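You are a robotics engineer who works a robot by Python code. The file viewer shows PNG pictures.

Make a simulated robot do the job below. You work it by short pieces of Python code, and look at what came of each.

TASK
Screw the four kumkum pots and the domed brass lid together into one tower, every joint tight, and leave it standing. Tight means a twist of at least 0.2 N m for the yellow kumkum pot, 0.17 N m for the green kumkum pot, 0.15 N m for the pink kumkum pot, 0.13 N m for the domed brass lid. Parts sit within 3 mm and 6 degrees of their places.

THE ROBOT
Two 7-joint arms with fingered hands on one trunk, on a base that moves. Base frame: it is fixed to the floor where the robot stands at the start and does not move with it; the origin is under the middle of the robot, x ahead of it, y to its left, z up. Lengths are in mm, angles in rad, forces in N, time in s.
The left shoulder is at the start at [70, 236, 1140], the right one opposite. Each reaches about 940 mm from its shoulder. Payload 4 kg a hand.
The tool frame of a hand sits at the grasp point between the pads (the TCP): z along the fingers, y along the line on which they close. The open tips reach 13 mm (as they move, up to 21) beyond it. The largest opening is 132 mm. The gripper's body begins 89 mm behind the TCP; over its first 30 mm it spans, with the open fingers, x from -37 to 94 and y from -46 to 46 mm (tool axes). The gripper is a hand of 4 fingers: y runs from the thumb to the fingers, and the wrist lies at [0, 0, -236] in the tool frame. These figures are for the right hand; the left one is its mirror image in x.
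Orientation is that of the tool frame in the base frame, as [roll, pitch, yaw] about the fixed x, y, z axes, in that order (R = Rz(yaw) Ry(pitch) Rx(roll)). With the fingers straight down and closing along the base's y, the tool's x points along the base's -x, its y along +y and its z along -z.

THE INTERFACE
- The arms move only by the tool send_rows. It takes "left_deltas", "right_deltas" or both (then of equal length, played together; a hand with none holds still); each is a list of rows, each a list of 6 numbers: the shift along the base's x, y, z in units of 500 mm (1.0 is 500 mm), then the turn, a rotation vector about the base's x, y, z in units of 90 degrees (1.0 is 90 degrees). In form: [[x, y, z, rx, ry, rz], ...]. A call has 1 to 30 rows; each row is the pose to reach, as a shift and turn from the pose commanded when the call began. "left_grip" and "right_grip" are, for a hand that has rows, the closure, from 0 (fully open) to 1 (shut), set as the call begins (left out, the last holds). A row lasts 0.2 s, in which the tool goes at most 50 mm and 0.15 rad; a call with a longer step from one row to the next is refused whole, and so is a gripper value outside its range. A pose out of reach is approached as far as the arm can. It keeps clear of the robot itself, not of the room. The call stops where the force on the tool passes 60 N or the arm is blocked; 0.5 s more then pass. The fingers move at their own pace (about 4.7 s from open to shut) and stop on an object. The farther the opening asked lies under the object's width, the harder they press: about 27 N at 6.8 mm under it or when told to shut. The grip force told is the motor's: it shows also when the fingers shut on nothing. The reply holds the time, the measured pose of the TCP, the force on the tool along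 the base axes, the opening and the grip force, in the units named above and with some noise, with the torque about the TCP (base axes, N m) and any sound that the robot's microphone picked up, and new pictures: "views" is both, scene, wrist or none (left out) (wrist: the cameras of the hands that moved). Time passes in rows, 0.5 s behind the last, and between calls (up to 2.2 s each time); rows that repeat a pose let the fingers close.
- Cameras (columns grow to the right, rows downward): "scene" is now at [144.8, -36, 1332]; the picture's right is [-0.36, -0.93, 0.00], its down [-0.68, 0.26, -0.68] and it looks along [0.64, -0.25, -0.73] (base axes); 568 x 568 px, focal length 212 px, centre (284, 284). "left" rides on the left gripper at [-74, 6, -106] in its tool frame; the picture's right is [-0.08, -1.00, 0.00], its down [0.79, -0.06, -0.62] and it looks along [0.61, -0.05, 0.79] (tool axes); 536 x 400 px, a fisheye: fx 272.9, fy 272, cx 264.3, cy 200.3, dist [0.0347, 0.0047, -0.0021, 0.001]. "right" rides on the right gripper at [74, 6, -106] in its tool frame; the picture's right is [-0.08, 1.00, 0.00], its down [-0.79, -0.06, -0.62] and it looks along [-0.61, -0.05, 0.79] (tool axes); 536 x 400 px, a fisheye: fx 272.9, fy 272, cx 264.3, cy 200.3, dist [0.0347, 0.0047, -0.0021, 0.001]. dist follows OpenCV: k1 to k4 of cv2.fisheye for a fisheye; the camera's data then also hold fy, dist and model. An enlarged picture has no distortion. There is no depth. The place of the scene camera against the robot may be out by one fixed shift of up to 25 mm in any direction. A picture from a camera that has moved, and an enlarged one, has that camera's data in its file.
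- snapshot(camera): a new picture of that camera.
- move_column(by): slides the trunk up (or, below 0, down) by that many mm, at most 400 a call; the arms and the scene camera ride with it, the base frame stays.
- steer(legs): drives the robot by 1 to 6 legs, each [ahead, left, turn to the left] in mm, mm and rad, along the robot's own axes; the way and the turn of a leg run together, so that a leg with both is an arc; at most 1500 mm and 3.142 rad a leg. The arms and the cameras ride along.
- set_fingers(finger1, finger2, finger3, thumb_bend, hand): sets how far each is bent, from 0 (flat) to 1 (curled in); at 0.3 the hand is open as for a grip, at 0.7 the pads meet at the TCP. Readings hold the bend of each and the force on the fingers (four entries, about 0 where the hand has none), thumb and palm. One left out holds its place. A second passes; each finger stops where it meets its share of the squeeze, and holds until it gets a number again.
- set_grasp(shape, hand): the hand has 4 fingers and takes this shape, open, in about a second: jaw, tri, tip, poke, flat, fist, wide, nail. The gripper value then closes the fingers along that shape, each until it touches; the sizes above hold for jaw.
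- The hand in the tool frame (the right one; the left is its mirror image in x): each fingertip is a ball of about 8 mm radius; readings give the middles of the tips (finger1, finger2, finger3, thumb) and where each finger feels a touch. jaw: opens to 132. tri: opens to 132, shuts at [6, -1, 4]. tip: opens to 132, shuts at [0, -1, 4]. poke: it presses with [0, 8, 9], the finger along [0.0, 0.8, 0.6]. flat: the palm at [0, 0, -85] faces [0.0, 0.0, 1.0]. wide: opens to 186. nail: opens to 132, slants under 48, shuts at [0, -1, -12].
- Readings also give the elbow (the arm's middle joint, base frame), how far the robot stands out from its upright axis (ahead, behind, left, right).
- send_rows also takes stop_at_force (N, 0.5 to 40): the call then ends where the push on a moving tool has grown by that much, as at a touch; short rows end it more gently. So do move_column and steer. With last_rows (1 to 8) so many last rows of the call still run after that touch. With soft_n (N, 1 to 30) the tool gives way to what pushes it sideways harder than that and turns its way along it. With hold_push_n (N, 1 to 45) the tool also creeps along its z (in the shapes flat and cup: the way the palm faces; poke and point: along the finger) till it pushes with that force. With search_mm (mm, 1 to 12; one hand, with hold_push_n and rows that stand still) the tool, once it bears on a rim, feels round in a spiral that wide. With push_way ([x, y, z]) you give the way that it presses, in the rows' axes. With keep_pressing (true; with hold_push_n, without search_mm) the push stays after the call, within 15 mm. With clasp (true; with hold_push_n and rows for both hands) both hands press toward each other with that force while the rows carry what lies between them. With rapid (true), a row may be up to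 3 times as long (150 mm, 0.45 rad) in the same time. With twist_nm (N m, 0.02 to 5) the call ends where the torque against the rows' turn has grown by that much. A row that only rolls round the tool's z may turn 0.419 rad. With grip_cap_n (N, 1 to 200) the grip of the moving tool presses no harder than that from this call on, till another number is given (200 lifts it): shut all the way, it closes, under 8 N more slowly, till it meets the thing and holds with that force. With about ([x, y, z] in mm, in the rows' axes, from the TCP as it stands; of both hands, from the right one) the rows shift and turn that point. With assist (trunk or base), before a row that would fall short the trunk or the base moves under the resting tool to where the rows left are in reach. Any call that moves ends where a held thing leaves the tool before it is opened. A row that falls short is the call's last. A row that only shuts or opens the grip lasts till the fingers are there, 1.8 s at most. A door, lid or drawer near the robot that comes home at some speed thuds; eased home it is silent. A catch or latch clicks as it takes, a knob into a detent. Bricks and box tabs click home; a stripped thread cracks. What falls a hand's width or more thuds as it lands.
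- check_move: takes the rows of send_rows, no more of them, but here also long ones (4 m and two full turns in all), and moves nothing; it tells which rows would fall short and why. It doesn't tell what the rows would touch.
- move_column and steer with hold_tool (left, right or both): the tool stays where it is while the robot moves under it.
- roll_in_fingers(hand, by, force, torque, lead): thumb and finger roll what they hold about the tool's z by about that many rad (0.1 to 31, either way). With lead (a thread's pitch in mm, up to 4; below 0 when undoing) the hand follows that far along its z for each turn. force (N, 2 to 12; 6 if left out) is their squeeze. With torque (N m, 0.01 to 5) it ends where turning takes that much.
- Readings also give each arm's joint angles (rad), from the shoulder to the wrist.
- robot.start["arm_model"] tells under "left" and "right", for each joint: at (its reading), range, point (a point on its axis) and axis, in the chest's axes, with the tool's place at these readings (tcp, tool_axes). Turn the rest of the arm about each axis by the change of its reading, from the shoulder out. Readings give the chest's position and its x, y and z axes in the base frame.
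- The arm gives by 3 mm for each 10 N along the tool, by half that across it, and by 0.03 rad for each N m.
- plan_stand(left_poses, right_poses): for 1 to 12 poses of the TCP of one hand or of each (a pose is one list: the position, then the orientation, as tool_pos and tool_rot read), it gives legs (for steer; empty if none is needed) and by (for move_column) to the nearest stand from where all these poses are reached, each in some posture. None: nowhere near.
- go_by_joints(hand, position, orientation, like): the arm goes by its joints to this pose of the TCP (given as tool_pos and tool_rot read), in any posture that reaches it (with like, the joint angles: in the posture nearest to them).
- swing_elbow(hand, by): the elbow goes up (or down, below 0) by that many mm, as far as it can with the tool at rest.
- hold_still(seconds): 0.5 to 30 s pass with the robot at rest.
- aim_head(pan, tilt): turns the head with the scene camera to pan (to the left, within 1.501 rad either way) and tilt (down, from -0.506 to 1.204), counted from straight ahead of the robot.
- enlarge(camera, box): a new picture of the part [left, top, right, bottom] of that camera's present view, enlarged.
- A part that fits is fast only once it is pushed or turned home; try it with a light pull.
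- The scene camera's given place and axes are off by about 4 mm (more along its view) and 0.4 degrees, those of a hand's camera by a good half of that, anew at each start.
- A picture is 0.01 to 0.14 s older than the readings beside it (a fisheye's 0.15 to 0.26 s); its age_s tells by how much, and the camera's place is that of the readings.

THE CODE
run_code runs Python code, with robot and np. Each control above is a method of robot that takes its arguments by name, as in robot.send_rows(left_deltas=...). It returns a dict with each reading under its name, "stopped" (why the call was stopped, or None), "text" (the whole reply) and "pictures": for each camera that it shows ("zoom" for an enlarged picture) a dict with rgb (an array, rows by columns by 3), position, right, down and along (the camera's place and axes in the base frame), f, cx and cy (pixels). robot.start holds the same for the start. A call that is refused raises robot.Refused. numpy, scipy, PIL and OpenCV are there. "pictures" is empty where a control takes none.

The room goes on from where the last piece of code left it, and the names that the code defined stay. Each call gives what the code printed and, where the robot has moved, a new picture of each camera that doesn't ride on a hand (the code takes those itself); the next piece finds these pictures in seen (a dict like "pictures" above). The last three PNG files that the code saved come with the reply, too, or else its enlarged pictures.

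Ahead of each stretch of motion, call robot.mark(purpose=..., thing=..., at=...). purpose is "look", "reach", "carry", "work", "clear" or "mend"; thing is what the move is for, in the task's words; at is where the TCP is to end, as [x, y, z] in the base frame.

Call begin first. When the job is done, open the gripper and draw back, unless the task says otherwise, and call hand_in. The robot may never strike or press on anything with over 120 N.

Request:
begin()

```text
The code runs in /workdir/runs/start0.
t: 0.0
left_tool_pos: [324.8, 87.8, 1052.5]
left_tool_rot: [-3.14, -0.003, -3.139]
left_wrist_force: [0.1, 0.8, 0.2]
left_moment: [0.02, -0.01, 0.0]
left_finger_gap: 131.8
left_gripper_force: 0.1
left_shape: jaw
left_bend: [0.3, 0.3, 0.3, 0.3]
left_finger forces: [0.0, 0.0, 0.1, 0.1, 0.0, 0.1]
left_fingertips: [[-22.8, 73.9, 5.6], [0.2, 73.4, 5.0], [23.4, 73.4, 5.1], [-0.5, -76.0, 4.1]]
left_joint angles: [2.321, 0.531, -1.513, 2.316, -1.412, 0.766, -1.272]
left_elbow: [300.3, 385.0, 1354.5]
right_tool_pos: [408.7, -261.3, 1020.9]
right_tool_rot: [3.141, 0.0, 3.142]
right_wrist_force: [-0.4, 0.5, 0.6]
right_moment: [-0.01, -0.01, 0.0]
right_finger_gap: 131.8
right_gripper_force: 0.0
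right_shape: jaw
right_bend: [0.3, 0.3, 0.3, 0.3]
right_finger forces: [0.0, 0.0, 0.1, 0.1, 0.1, 0.0]
right_fingertips: [[23.1, 74.4, 4.4], [0.3, 73.1, 5.3], [-23.6, 73.7, 5.5], [-0.2, -75.5, 4.7]]
right_joint angles: [-0.321, 2.421, 0.651, 2.225, -1.122, 0.696, 1.243]
right_elbow: [179.1, -450.0, 1392.2]
trunk travel left (down, up): [-619.0, 321.0]
robot x, y, heading: [1.7, 1.6, 0.006]
stands out: [461.0, 288.0, 448.0, 533.0]
chest position: [3.8, -1.7, 1140.6]
chest axes: [[1.0, 0.0, -0.0026], [0.0, 1.0, 0.0005], [0.0026, -0.0005, 1.0]]
head pan, tilt: [-0.37, 0.815]
at 0 s; pictures: scene
```

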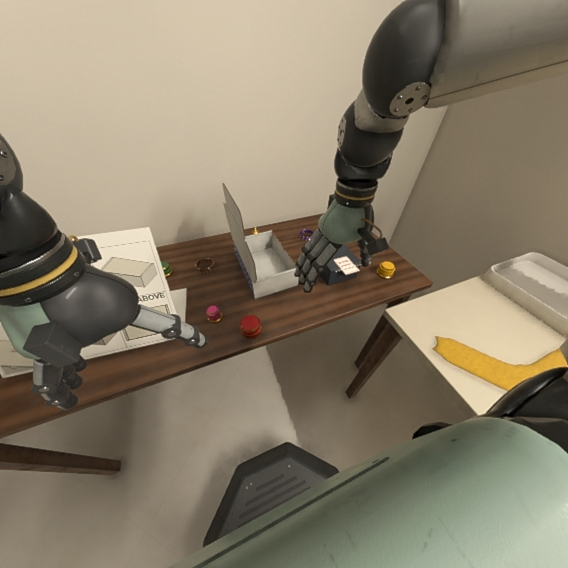

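```python
from PIL import Image
import json
print({k:(v if k not in ('pictures','text') else None) for k,v in robot.start.items()})
p=robot.start['pictures']['scene']; print({k:v for k,v in p.items() if k!='rgb'})
def save(p,n): Image.fromarray(p['rgb']).save(n)
z1=robot.enlarge(camera='scene',box=[140,200,290,350])['pictures']['zoom']; save(z1,'a.png')
z2=robot.enlarge(camera='scene',box=[280,180,430,330])['pictures']['zoom']; save(z2,'b.png')
z3=robot.enlarge(camera='scene',box=[0,200,200,400])['pictures']['zoom']; save(z3,'c.png')
print({k:v for k,v in z1.items() if k!='rgb'}, z1['rgb'].shape)
```

```text
{'stopped': None, 'text': None, 't': 0.0, 'left_tool_pos': [324.8, 87.8, 1052.5], 'left_tool_rot': [-3.14, -0.003, -3.139], 'left_wrist_force': [0.1, 0.8, 0.2], 'left_moment': [0.02, -0.01, 0.0], 'left_finger_gap': 131.8, 'left_gripper_force': 0.1, 'left_shape': 'jaw', 'left_bend': [0.3, 0.3, 0.3, 0.3], 'left_finger forces': [0.0, 0.0, 0.1, 0.1, 0.0, 0.1], 'left_fingertips': [[-22.8, 73.9, 5.6], [0.2, 73.4, 5.0], [23.4, 73.4, 5.1], [-0.5, -76.0, 4.1]], 'left_joint angles': [2.321, 0.531, -1.513, 2.316, -1.412, 0.766, -1.272], 'left_elbow': [300.3, 385.0, 1354.5], 'right_tool_pos': [408.7, -261.3, 1020.9], 'right_tool_rot': [3.141, 0.0, 3.142], 'right_wrist_force': [-0.4, 0.5, 0.6], 'right_moment': [-0.01, -0.01, 0.0], 'right_finger_gap': 131.8, 'right_gripper_force': 0.0, 'right_shape': 'jaw', 'right_bend': [0.3, 0.3, 0.3, 0.3], 'right_finger forces': [0.0, 0.0, 0.1, 0.1, 0.1, 0.0], 'right_fingertips': [[23.1, 74.4, 4.4], [0.3, 73.1, 5.3], [-23.6, 73.7, 5.5], [-0.2, -75.5, 4.7]], 'right_joint angles': [-0.321, 2.421, 0.651, 2.225, -1.122, 0.696, 1.243], 'right_elbow': [179.1, -450.0, 1392.2], 'trunk travel left (down, up)': [-619.0, 321.0], 'robot x, y, heading': [1.7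, 1.6, 0.006], 'stands out': [461.0, 288.0, 448.0, 533.0], 'chest position': [3.8, -1.7, 1140.6], 'chest axes': [[1.0, 0.0, -0.0026], [0.0, 1.0, 0.0005], [0.0026, -0.0005, 1.0]], 'head pan, tilt': [-0.37, 0.815], 'pictures': None, 'arm_model': {'left': {'at': [2.32059, 0.53145, -1.51337, 2.3157, -1.41197, 0.76568, -1.27252], 'range': [[-1.15192, 2.96706], [-0.40143, 2.56563], [-2.56563, 2.56563], [0.03491, 2.51327], [-1.46608, 1.46608], [-2.00713, 2.00713], [-3.00197, 3.00197]], 'point': [[67.1, 162.8, 0.4], [67.1, 236.1, 0.3], [132.6, 288.9, 61.7], [296.0, 385.2, 217.1], [266.0, 105.1, 207.0], [318.3, 89.1, 150.7], [318.5, 89.0, 95.7]], 'axis': [[0.0, -1.0, 0.0005], [-0.6834, 0.0004, 0.73], [-0.6294, -0.507, -0.5889], [0.7035, -0.0499, -0.7089], [-0.6864, 0.2105, -0.6961], [0.2929, 0.9561, 0.0003], [-0.0041, 0.0009, 1.0]], 'slides': [False, False, False, False, False, False, False], 'tcp': [319.2, 88.9, -85.7], 'tool_axes': [[-1.0, -0.001, -0.0041], [-0.001, 1.0, -0.0009], [0.0041, -0.0009, -1.0]]}, 'right': {'at': [-0.32097, 2.42007, 0.65048, 2.22547, -1.12172, 0.69726, 1.2432], 'range': [[-1.15192, 2.96706], [-0.40143, 2.56563], [-2.56563, 2.56563], [0.03491, 2.51327], [-1.46608, 1.46608], [-2.00713, 2.00713], [-3.00197, 3.00197]], 'point': [[67.1, -161.7, 0.5], [67.1, -234.9, 0.6], [91.6, -303.7, 74.9], [176.4, -450.0, 252.5], [354.8, -244.0, 180.0], [402.7, -260.3, 120.1], [403.0, -260.3, 65.1]], 'axis': [[0.0, -1.0, 0.0005], [-0.9497, 0.0002, 0.3131], [0.2351, -0.6601, 0.7134], [-0.4106, 0.5979, 0.6885], [0.7229, -0.2468, 0.6454], [0.3224, 0.9466, 0.0008], [0.0044, -0.0006, -1.0]], 'slides': [False, False, False, False, False, False, False], 'tcp': [403.8, -260.5, -116.2], 'tool_axes': [[-1.0, 0.0007, -0.0044], [0.0007, 1.0, -0.0006], [0.0044, -0.0006, -1.0]]}}}
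{'position': array([ 144.8,  -36. , 1332. ]), 'right': array([-3.613e-01, -9.325e-01,  5.000e-04]), 'down': array([-0.6799,  0.2631, -0.6845]), 'along': array([ 0.6381, -0.2476, -0.729 ]), 'f': 212.3, 'cx': 284.0, 'cy': 284.0, 'age_s': 0.12}
{'position': array([ 144.8,  -36. , 1332. ]), 'right': array([-3.613e-01, -9.325e-01,  5.000e-04]), 'down': array([-0.6799,  0.2631, -0.6845]), 'along': array([ 0.6381, -0.2476, -0.729 ]), 'f': 803.8, 'cx': 545.3, 'cy': 318.1, 'age_s': 0.12} (568, 568, 3)
at 0 s; pictures: a.png, b.png, c.png
```

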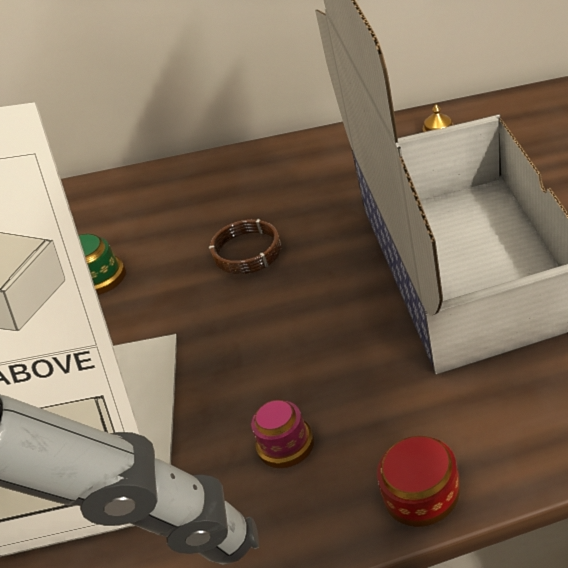

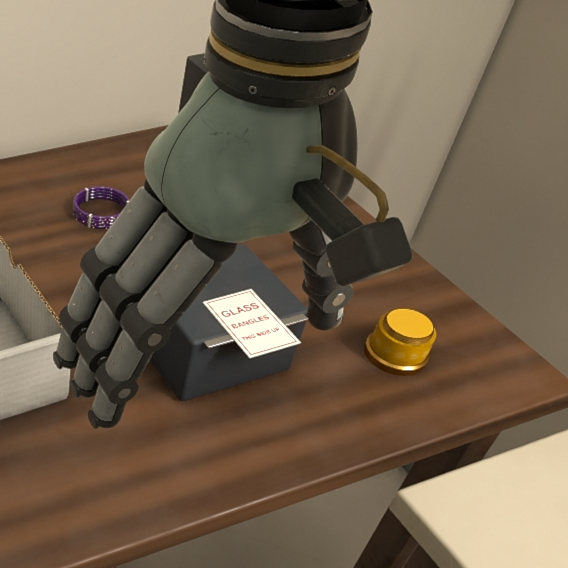

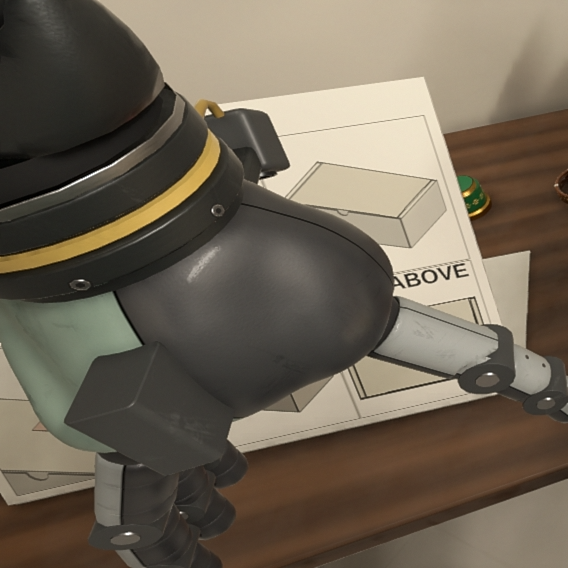

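```python
L0=robot.snapshot(camera='left')['pictures']['left']; R0=robot.snapshot(camera='right')['pictures']['right']
S0=robot.snapshot(camera='scene')['pictures']['scene']
def info(p): print({k:v for k,v in p.items() if k!='rgb'})
info(L0);info(R0)
def save(p,n,s=1):
    im=Image.fromarray(p['rgb']); 
    if s!=1: im=im.resize((int(im.width*s),int(im.height*s)),Image.LANCZOS)
    im.save(n)
save(L0,'a.png',2);save(R0,'b.png',2)
def zoom(cam,c,h):
    return robot.enlarge(camera=cam,box=[int(c[0]-h),int(c[1]-h),int(c[0]+h),int(c[1]+h)])['pictures']['zoom']
Z0={}
for n,c in dict(red=(251,326),pink=(214,314),green=(166,268),yellow=(386,270),lid=(255,231)).items():
    Z0[n]=zoom('scene',c,24)
def mont(ps,n,cols=3):
    ims=[p['rgb'] if isinstance(p,dict) else p for p in ps]
    h=max(i.shape[0] for i in ims);w=max(i.shape[1] for i in ims)
    rows=(len(ims)+cols-1)//cols
    M=np.zeros((h*rows,w*min(cols,len(ims)),3),np.uint8)
    for k,i in enumerate(ims):
        M[(k//cols)*h:(k//cols)*h+i.shape[0],(k%cols)*w:(k%cols)*w+i.shape[1]]=i
    Image.fromarray(M).save(n)
mont(list(Z0.values()),'c.png')
```

```text
{'position': array([ 398.3,   93.5, 1156.7]), 'right': array([ 7.930e-02, -9.968e-01,  3.000e-04]), 'down': array([-0.784 , -0.0621,  0.6177]), 'along': array([-0.6157, -0.0492, -0.7865]), 'f': 272.9, 'cx': 264.3, 'cy': 200.3, 'fy': 272.0, 'dist': array([ 0.0347,  0.0047, -0.0021,  0.001 ]), 'model': 'fisheye', 'age_s': 0.177}
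{'position': array([ 336.5, -256.6, 1126.8]), 'right': array([ 7.810e-02,  9.969e-01, -4.000e-04]), 'down': array([ 0.7861, -0.0613,  0.6151]), 'along': array([ 0.6132, -0.0483, -0.7884]), 'f': 272.9, 'cx': 264.3, 'cy': 200.3, 'fy': 272.0, 'dist': array([ 0.0347,  0.0047, -0.0021,  0.001 ]), 'model': 'fisheye', 'age_s': 0.191}
at 0 s; pictures: a.png, b.png, c.png
```

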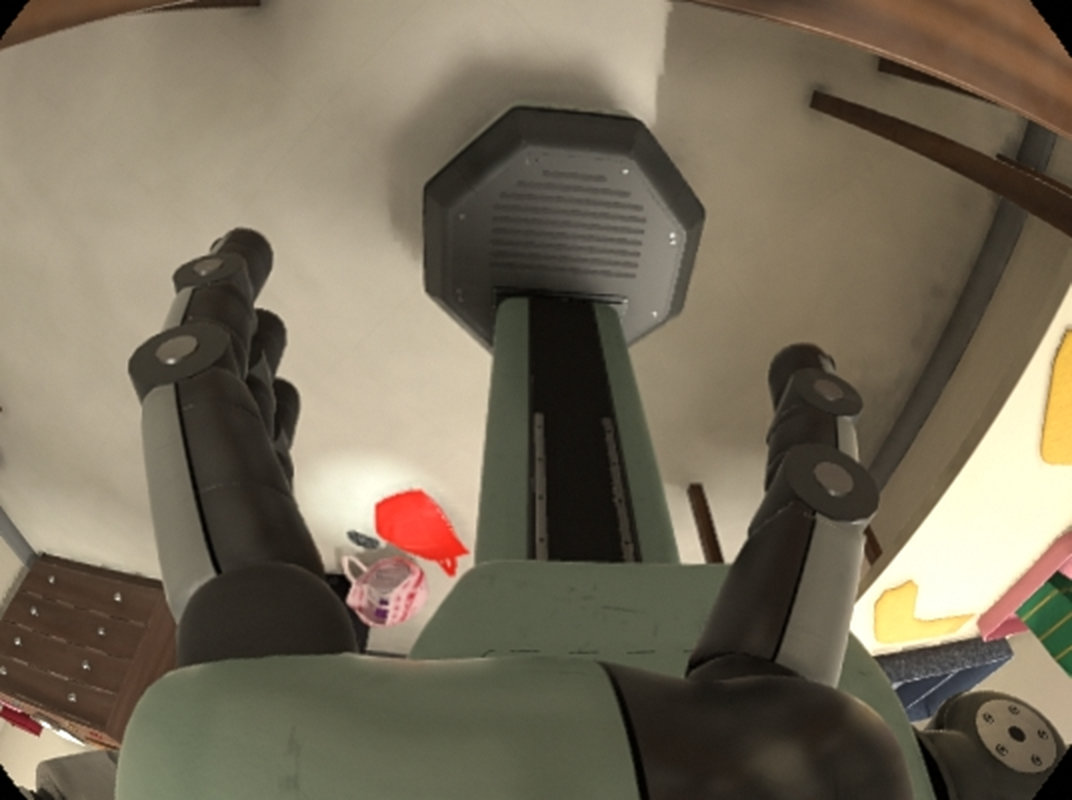

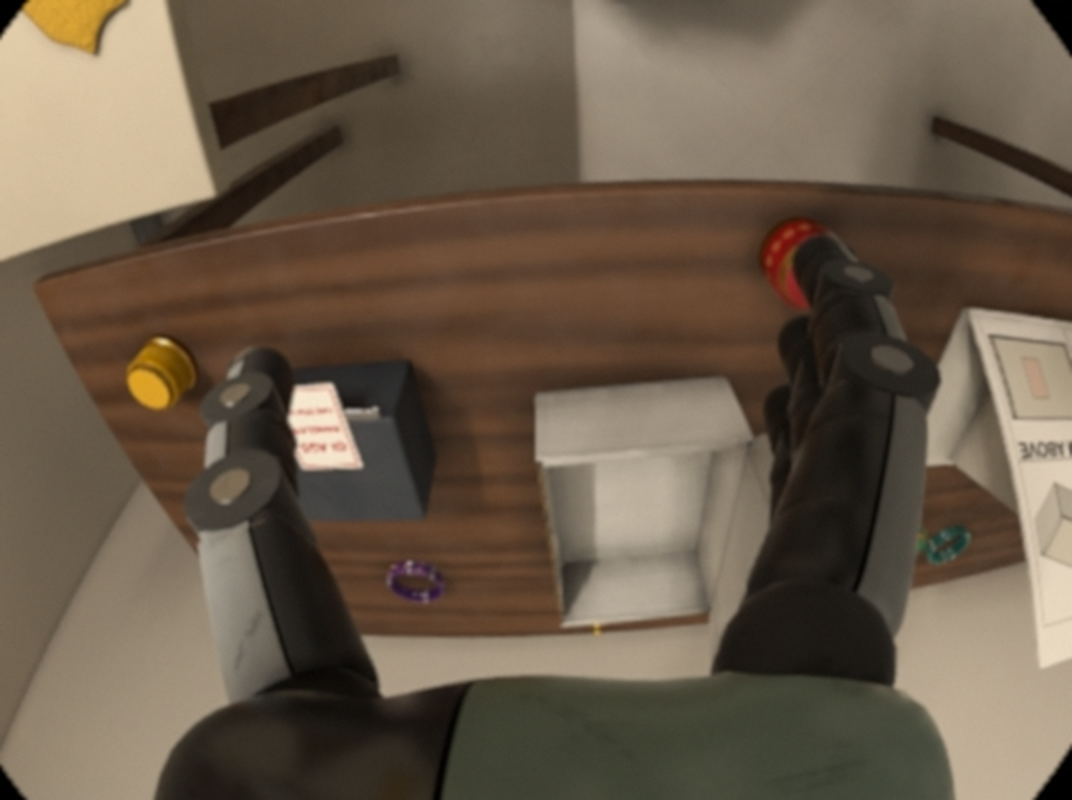

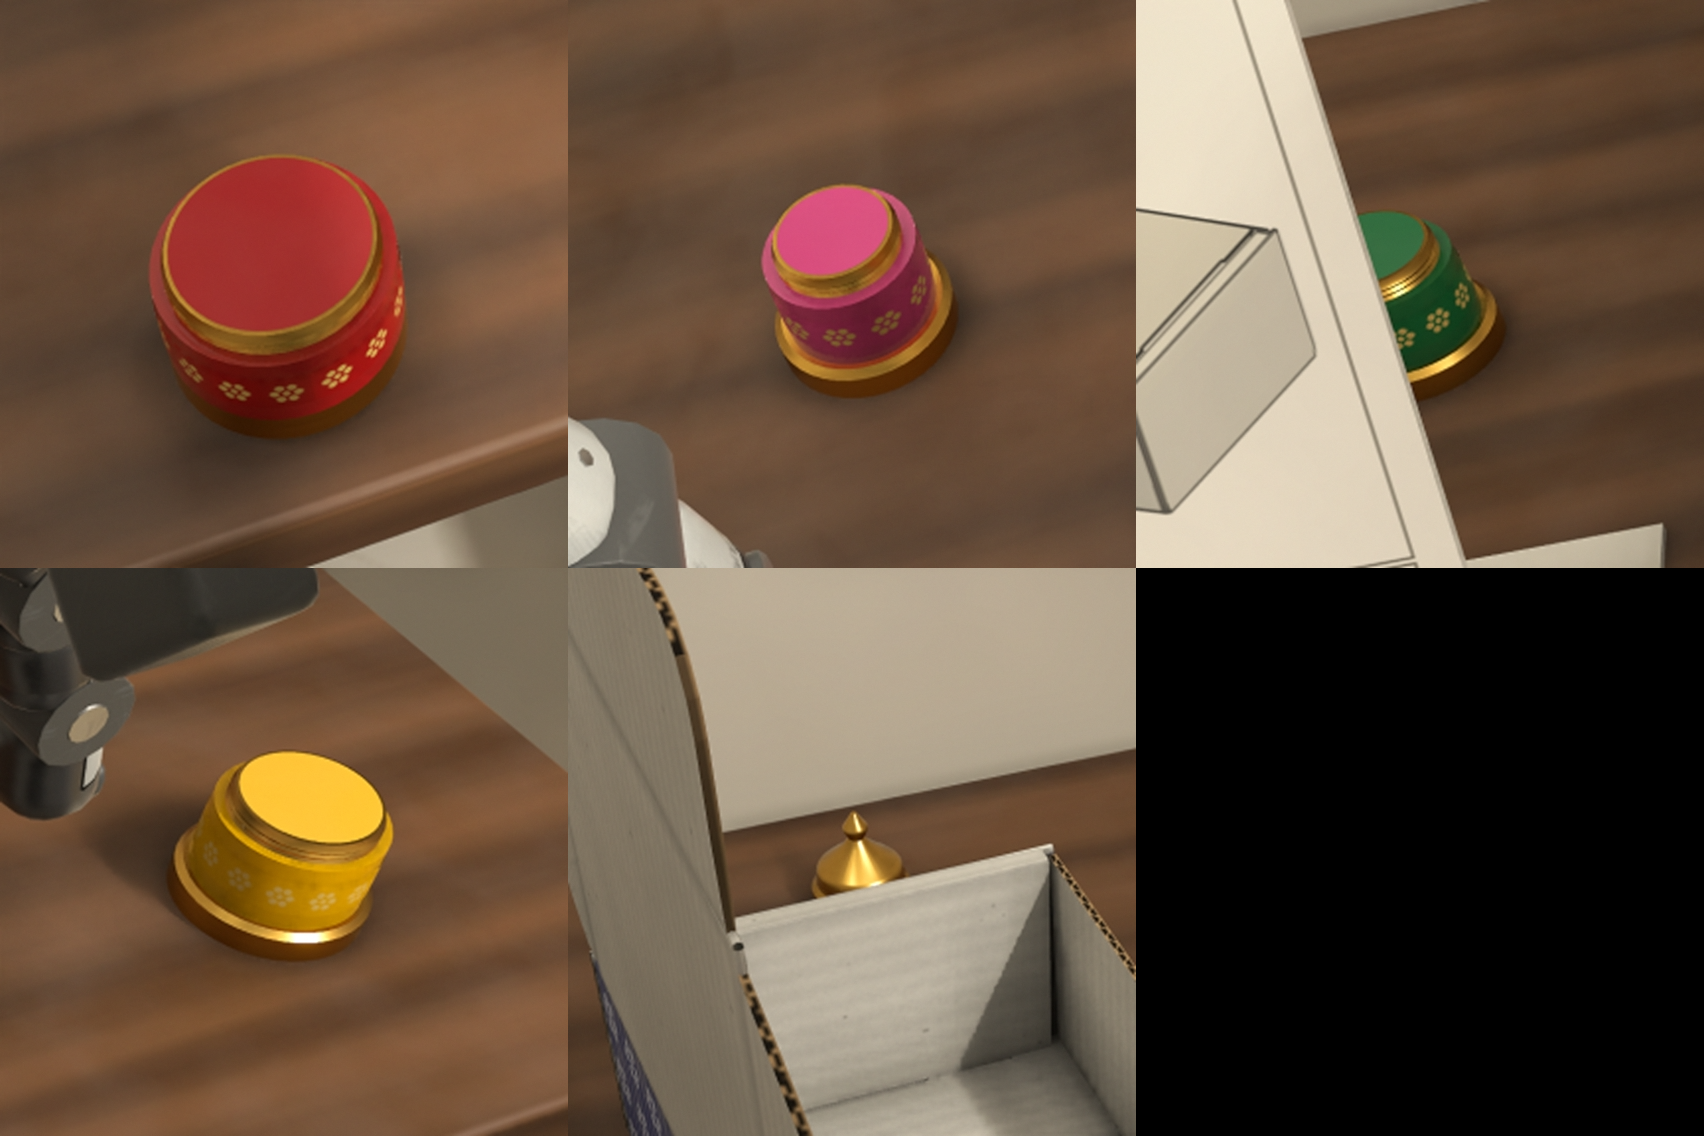

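```python
import cv2
from scipy.spatial.transform import Rotation as Rot
from scipy.optimize import least_squares
def ray(p,uv):
    u,v=uv
    if p.get('model')=='fisheye':
        K=np.array([[p['f'],0,p['cx']],[0,p['fy'],p['cy']],[0,0,1]])
        x,y=cv2.fisheye.undistortPoints(np.array([[[u,v]]],float),K,np.array(p['dist'],float))[0,0]
    else:
        x=(u-p['cx'])/p['f'];y=(v-p['cy'])/p.get('fy',p['f'])
    d=x*np.array(p['right'])+y*np.array(p['down'])+np.array(p['along'])
    return np.array(p['position'],float),d/np.linalg.norm(d)
def proj(p,P):
    P=np.atleast_2d(P)-p['position']
    x=P@p['right'];y=P@p['down'];z=P@p['along']
    if p.get('model')=='fisheye':
        r=np.hypot(x,y);th=np.arctan2(r,z);k=p['dist']
        td=th*(1+k[0]*th**2+k[1]*th**4+k[2]*th**6+k[3]*th**8)
        return np.stack([p['cx']+p['f']*td*x/r,p['cy']+p['fy']*td*y/r],1)
    return np.stack([p['cx']+p['f']*x/z,p['cy']+p.get('fy',p['f'])*y/z],1)
def onz(p,uv,z):
    o,d=ray(p,uv);return o+d*(z-o[2])/d[2]
def tri(*obs):
    A=np.zeros((3,3));b=np.zeros(3);rs=[ray(*o) for o in obs]
    for o,d in rs:
        M=np.eye(3)-np.outer(d,d);A+=M;b+=M@o
    P=np.linalg.solve(A,b)
    return P.round(1),[round(float(np.linalg.norm(np.cross(P-o,d))),1) for o,d in rs]
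np.set_printoptions(suppress=True,precision=3,linewidth=160)
print('yellow top',tri((Z0['yellow'],(311,797-568)),(R0,(75,194))))
print('table corner',tri((S0,(433,284)),(R0,(18,142))))
print('box front-left bottom',tri((z1,(436,373)),(R0,(363,189))))
print('box back right top',tri((z1,(499,117)),(R0,(281,313))))
print('lid tip',tri((Z0['lid'],(854-568,812-568)),(R0,(299,317.5))))
RZy=zoom('right',(80,187),34);RZr=zoom('right',(400,135),40);RZg=zoom('right',(470,230),65); RZb=zoom('right',(320,260),80)
info(RZy)
mont([RZy,RZr,RZg,RZb],'a.png',2)
save(S0,'b.png',2.5)
```

```text
yellow top (array([ 523.1, -562.5,  844.3]), [3.6, 3.6])
table corner (array([ 450.8, -753. ,  748.2]), [3.6, 3.6])
box front-left bottom (array([ 607. , -110.8,  768.6]), [2.5, 2.5])
box back right top (array([ 872.3, -263.4,  840. ]), [2.3, 2.3])
lid tip (array([ 984.5, -219.6,  797.9]), [4.2, 4.2])
{'position': array([ 336.5, -256.6, 1126.8]), 'right': array([ 0.078,  0.997, -0.   ]), 'down': array([ 0.786, -0.061,  0.615]), 'along': array([ 0.613, -0.048, -0.788]), 'f': 1343.8, 'cx': 1351.3, 'cy': 351.0, 'age_s': 0.191}
at 0 s; pictures: a.png, b.png
```

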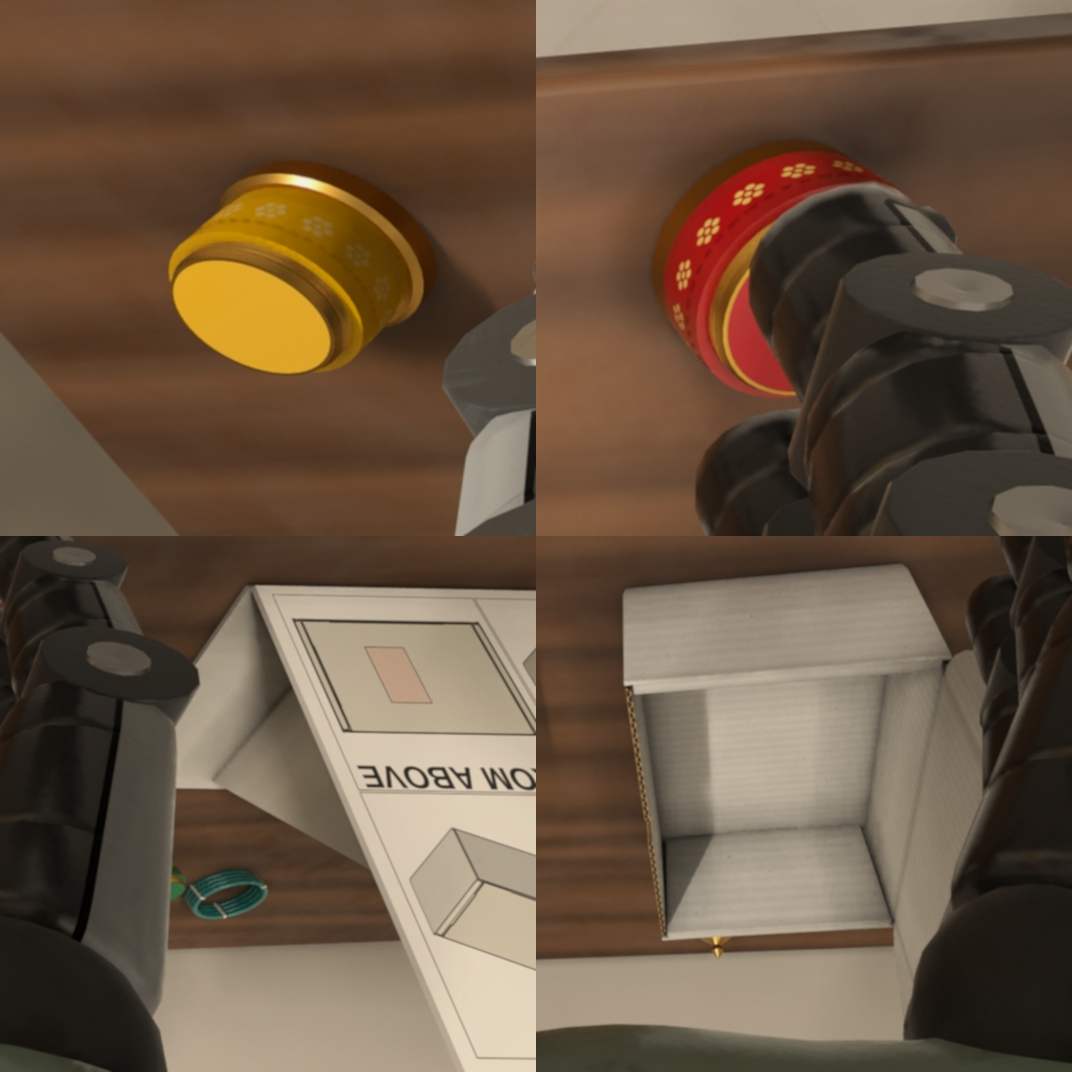

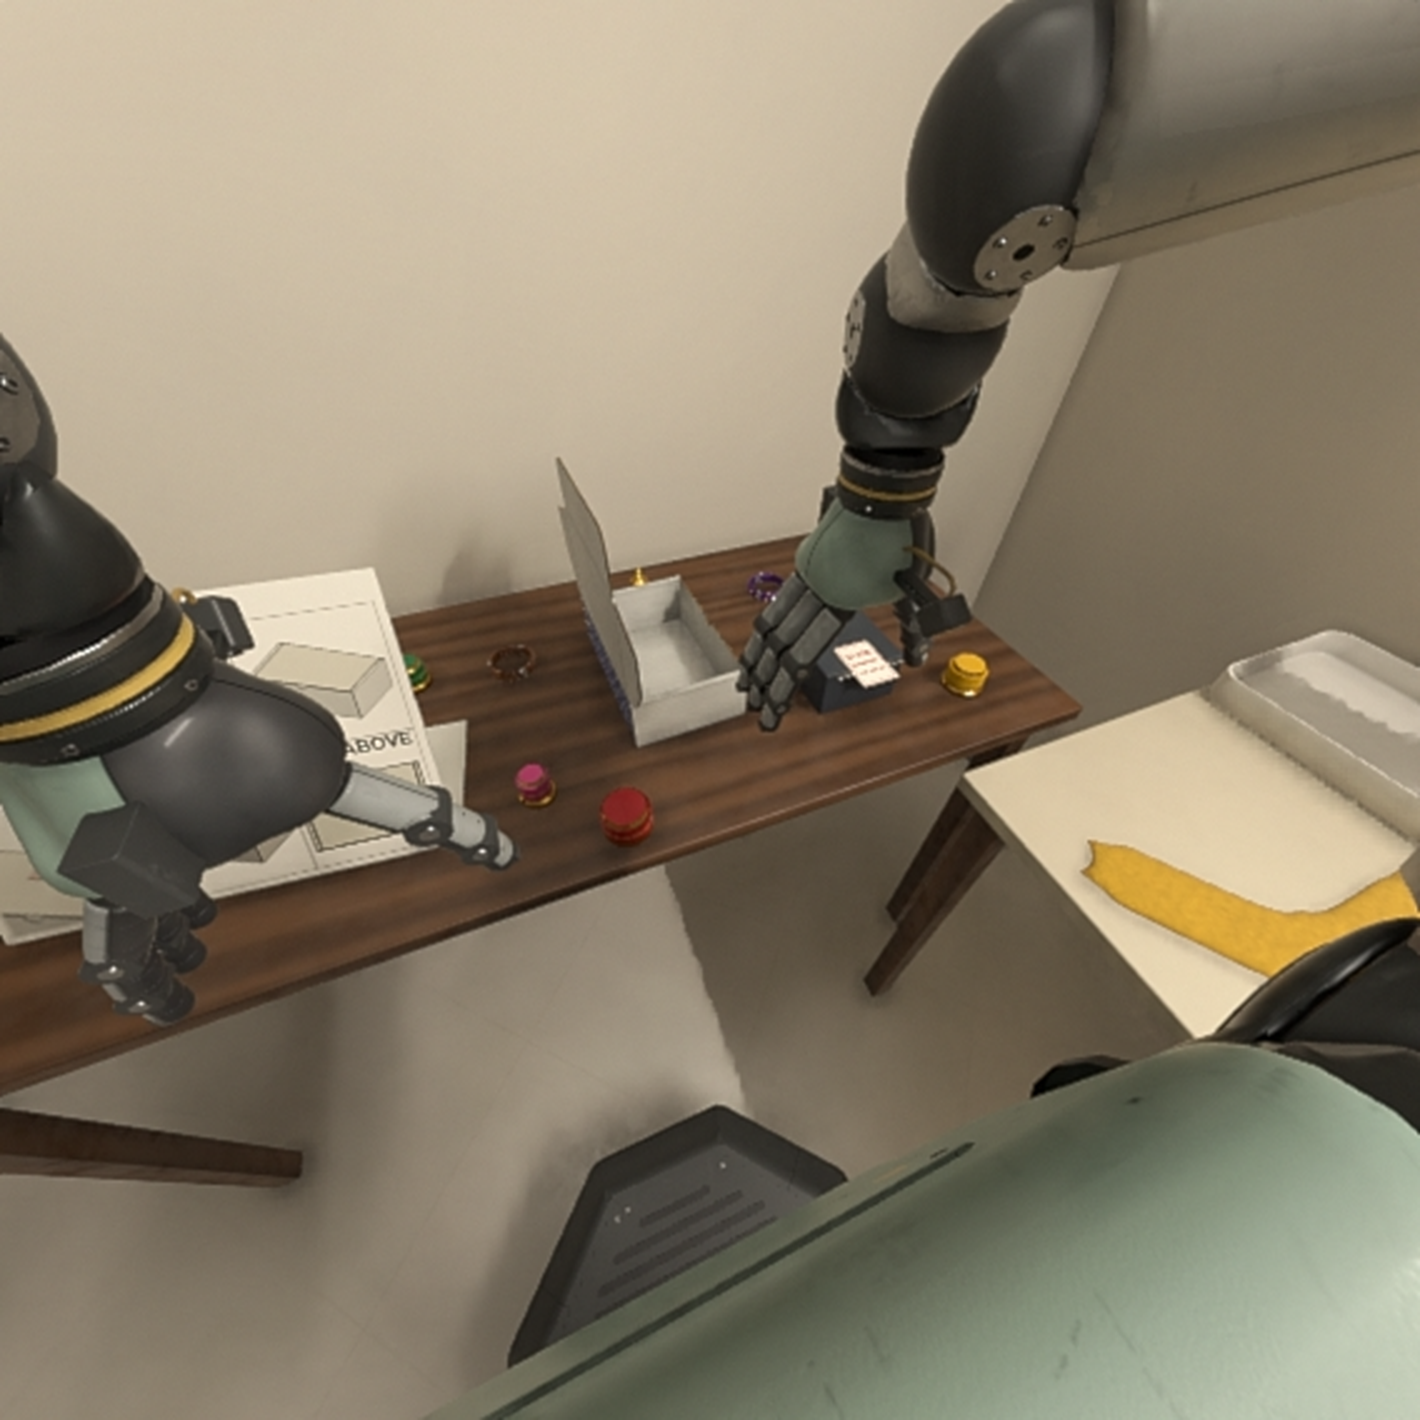

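```python
SZbox=zoom('scene',(270,262),42); SZe=zoom('scene',(175,320),42); SZf=zoom('scene',(305,275),24); SZl=zoom('scene',(350,265),28)
mont([SZbox,SZe,SZf,SZl],'a.png',2)
RZl=zoom('right',(180,225),50)
SZlf=zoom('scene',(60,385),35)
SZet=zoom('scene',(140,262),42)
RZet=zoom('right',(490,290),45)
mont([RZl,SZlf,SZet,RZet],'b.png',2)
```

```text
at 0 s; pictures: a.png, b.png
```

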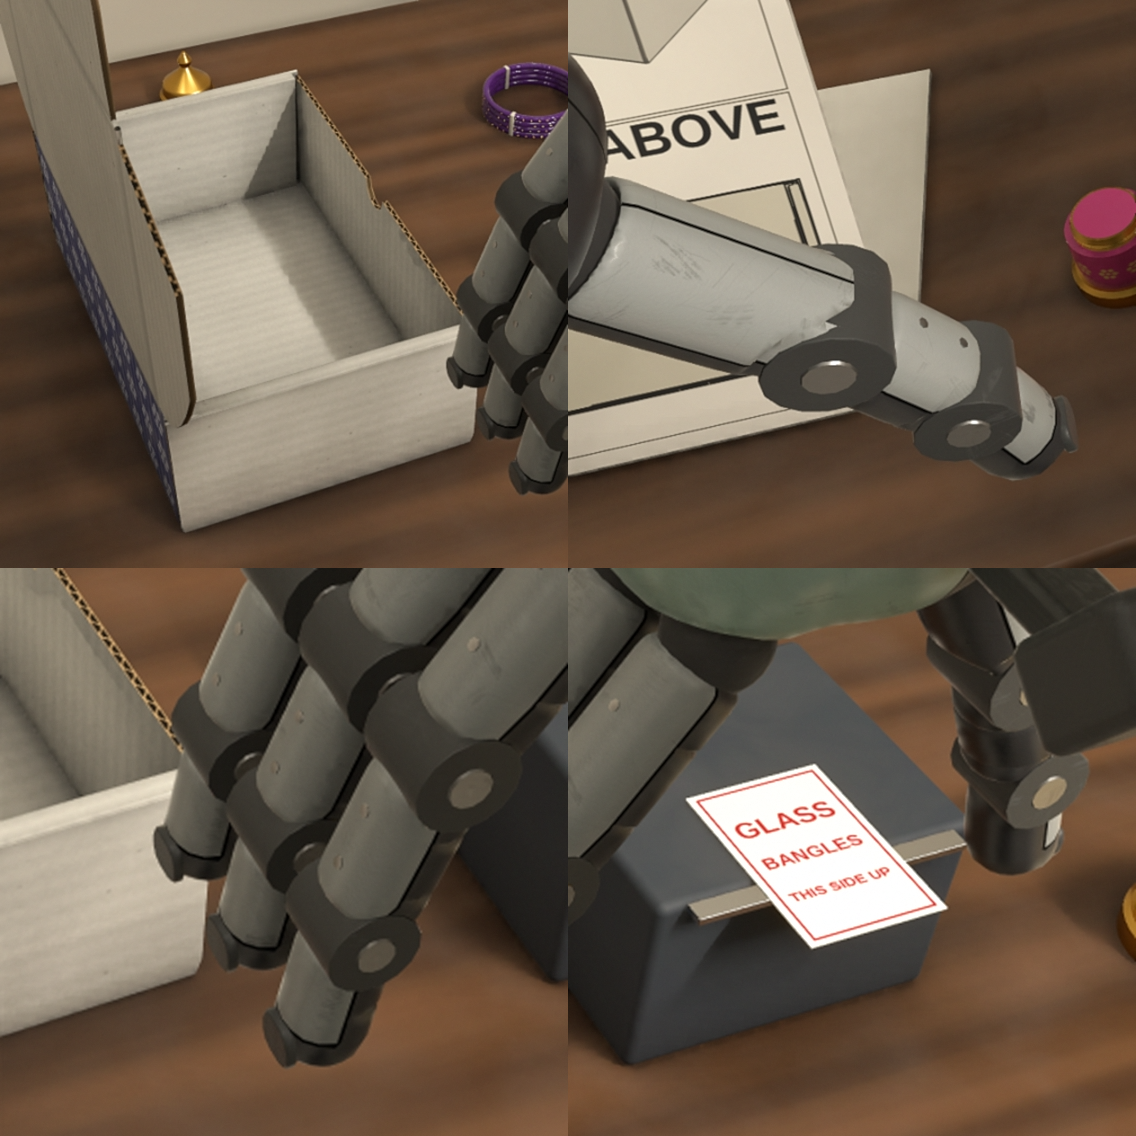

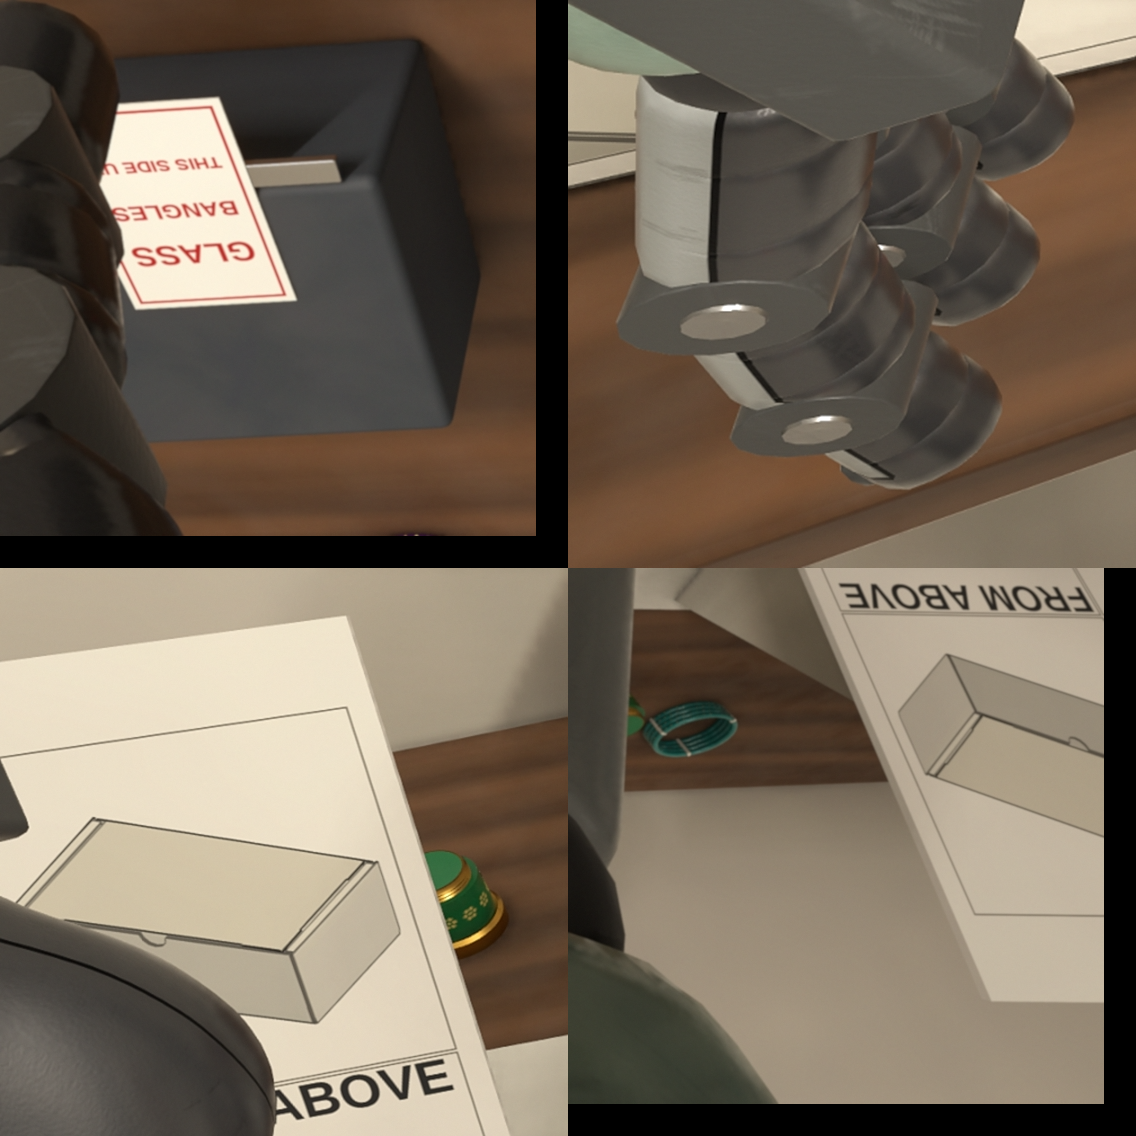

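```python
def TR(r,h): return np.array(r[h+'_tool_pos'],float),Rot.from_euler('xyz',r[h+'_tool_rot']).as_matrix()
def tips(r,h):
    p,R=TR(r,h);return p+np.array(r[h+'_fingertips'])@R.T
st=robot.start
tr=tips(st,'right');tl=tips(st,'left')
print(proj(SZf,tr[:3]),proj(SZl,tr[3]),proj(SZlf,tl[:3]),proj(SZe,tl[3]))
fing=[(SZf,(322,1025-568),tr[0]),(SZf,(255,935-568),tr[1]),(SZf,(197,848-568),tr[2]),(SZl,(1012-568,838-568),tr[3]),
 (SZe,(1024-568,438),tl[3]),(SZlf,(1012-568,115),tl[0]),(SZlf,(972-568,255),tl[1]),(SZlf,(925-568,415),tl[2])]
cor={'labTL':((SZl,(686-568,798-568)),(RZl,(297,300))),
'labTR':((SZl,(816-568,764-568)),(RZl,(137,309))),
'labBL':((SZl,(812-568,948-568)),(RZl,(219,97))),
'dispFLbot':((SZl,(627-568,1063-568)),(RZl,(417,39))),
'boxFLbot':((SZbox,(183,531)),(RZb,(905-536,564-536))),
'boxFRbot':((SZbox,(473,440)),(RZb,(624-536,591-536))),
'boxBRtop':((SZbox,(297,71)),(RZb,(663-536,940-536))),
'lidtip':((Z0['lid'],(854-568,811-568)),(RZb,(718-536,958-536))),
'easelbase':((SZe,(930-568,70)),None),
'easeltop':((SZet,(346,616-568)),(RZet,(991-568,1001-568))),
'easelframeTR':((SZet,(347,708-568)),(RZet,(975-568,914-568))),
'draw1':((SZet,(316,1022-568)),(RZet,(947-568,655-568))),
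'draw2':((SZe,(801-568,179)),(RZg,(344,731-536))),
'yellowtop':((Z0['yellow'],(311,797-568)),(RZy,(252,316))),
}
cor={k:v for k,v in cor.items() if v[1]}
def adj(p,t,w):
    q=dict(p);R=Rot.from_rotvec(w).as_matrix()
    q['position']=p['position']+t
    for k in('right','down','along'): q[k]=R@p[k]
    return q
def rdist(a,b):
    o1,d1=ray(*a);o2,d2=ray(*b);n=np.cross(d1,d2);n/=np.linalg.norm(n);return (o2-o1)@n
def res(x):
    r=[]
    for p,uv,P in fing:
        o,d=ray(adj(p,x[:3],x[3:6]),uv); r+=list(np.cross(P-o,d)/1.5)
    for k,(a,b) in cor.items():
        r.append(rdist((adj(a[0],x[:3],x[3:6]),a[1]),(adj(b[0],x[6:9],x[9:12]),b[1]))/0.5)
    r+=list(x[:3]/15)+list(x[3:6]/0.005)+list(x[6:9]/2)+list(x[9:]/0.003)
    return r
s=least_squares(res,np.zeros(12),x_scale=[1]*3+[.001]*3+[1]*3+[.001]*3);print(s.x,s.fun.round(1))
x0=s.x
for k,(a,b) in cor.items(): print(k,tri((adj(a[0],x0[:3],x0[3:6]),a[1]),(adj(b[0],x0[6:9],x0[9:12]),b[1])))
```

```text
[[355.142 465.24 ]
 [303.291 374.973]
 [243.08  286.801]] [[455.731 283.247]] [[561.777 119.074]
 [532.769 249.794]
 [499.371 399.786]] [[511.93  428.304]]
[  2.649 -11.713 -10.572   0.001  -0.001   0.005  -0.432  -1.734   1.718  -0.003  -0.001   0.001] [-0.4  0.5 -0.6  0.9  0.3  0.6  0.9  0.7  0.5 -0.1  0.1 -0.1 -0.6  1.2 -0.2  0.2 -1.  -0.6  0.3 -0.7 -0.3  0.4 -0.6 -0.2 -0.7 -0.2  0.3 -1.4 -0.7  2.5  1.2
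 -0.9 -0.3 -0.3  0.4  0.2  0.4  0.2 -0.8 -0.7  0.2 -0.1  1.  -0.2 -0.9  0.9 -1.  -0.2  0.3]
labTL (array([ 605. , -402.5,  852. ]), [0.2, 0.2])
labTR (array([ 601.7, -450. ,  855.5]), [0.0, 0.0])
labBL (array([ 527.3, -402.2,  853. ]), [0.1, 0.1])
dispFLbot (array([ 562.6, -369.7,  776.6]), [0.3, 0.3])
boxFLbot (array([ 599. , -116.9,  775.5]), [0.2, 0.2])
boxFRbot (array([ 604.9, -274. ,  775.9]), [0.6, 0.6])
boxBRtop (array([ 851.1, -264.3,  851.1]), [0.3, 0.3])
lidtip (array([ 962.2, -221.8,  808.9]), [0.2, 0.2])
easeltop (array([ 687.2,   96.5, 1040.9]), [0.1, 0.1])
easelframeTR (array([ 672. ,  106.9, 1014. ]), [0.1, 0.1])
draw1 (array([620.9, 156.9, 916.7]), [0.1, 0.1])
draw2 (array([586.9, 120.4, 868. ]), [0.1, 0.1])
yellowtop (array([ 538.5, -588.5,  822.6]), [0.1, 0.1])
at 0 s; pictures: none, as the robot has not moved
```

```python
def SC(p): return adj(p,x0[:3],x0[3:6])
def crop(p,box,s):
    q=dict(p);l,t,r,b=box
    q['rgb']=np.array(Image.fromarray(p['rgb']).crop(box).resize((int((r-l)*s),int((b-t)*s)),Image.BICUBIC))
    q['f']=p['f']*s;q['cx']=(p['cx']-l)*s;q['cy']=(p['cy']-t)*s
    if 'fy' in p:q['fy']=p['fy']*s
    return q
Cr=crop(Z0['red'],(130,140,430,440),3);Cp=crop(Z0['pink'],(170,170,410,410),3.75);Cy=crop(Z0['yellow'],(160,170,400,410),3.75);Cg=crop(Z0['green'],(170,180,410,420),3.75);Cl=crop(Z0['lid'],(210,210,360,360),6)
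mont([Cr,Cp],'a.png');mont([Cy,Cg],'b.png');save(Cl,'c.png')
```

```text
at 0 s; pictures: a.png, b.png, c.png
```

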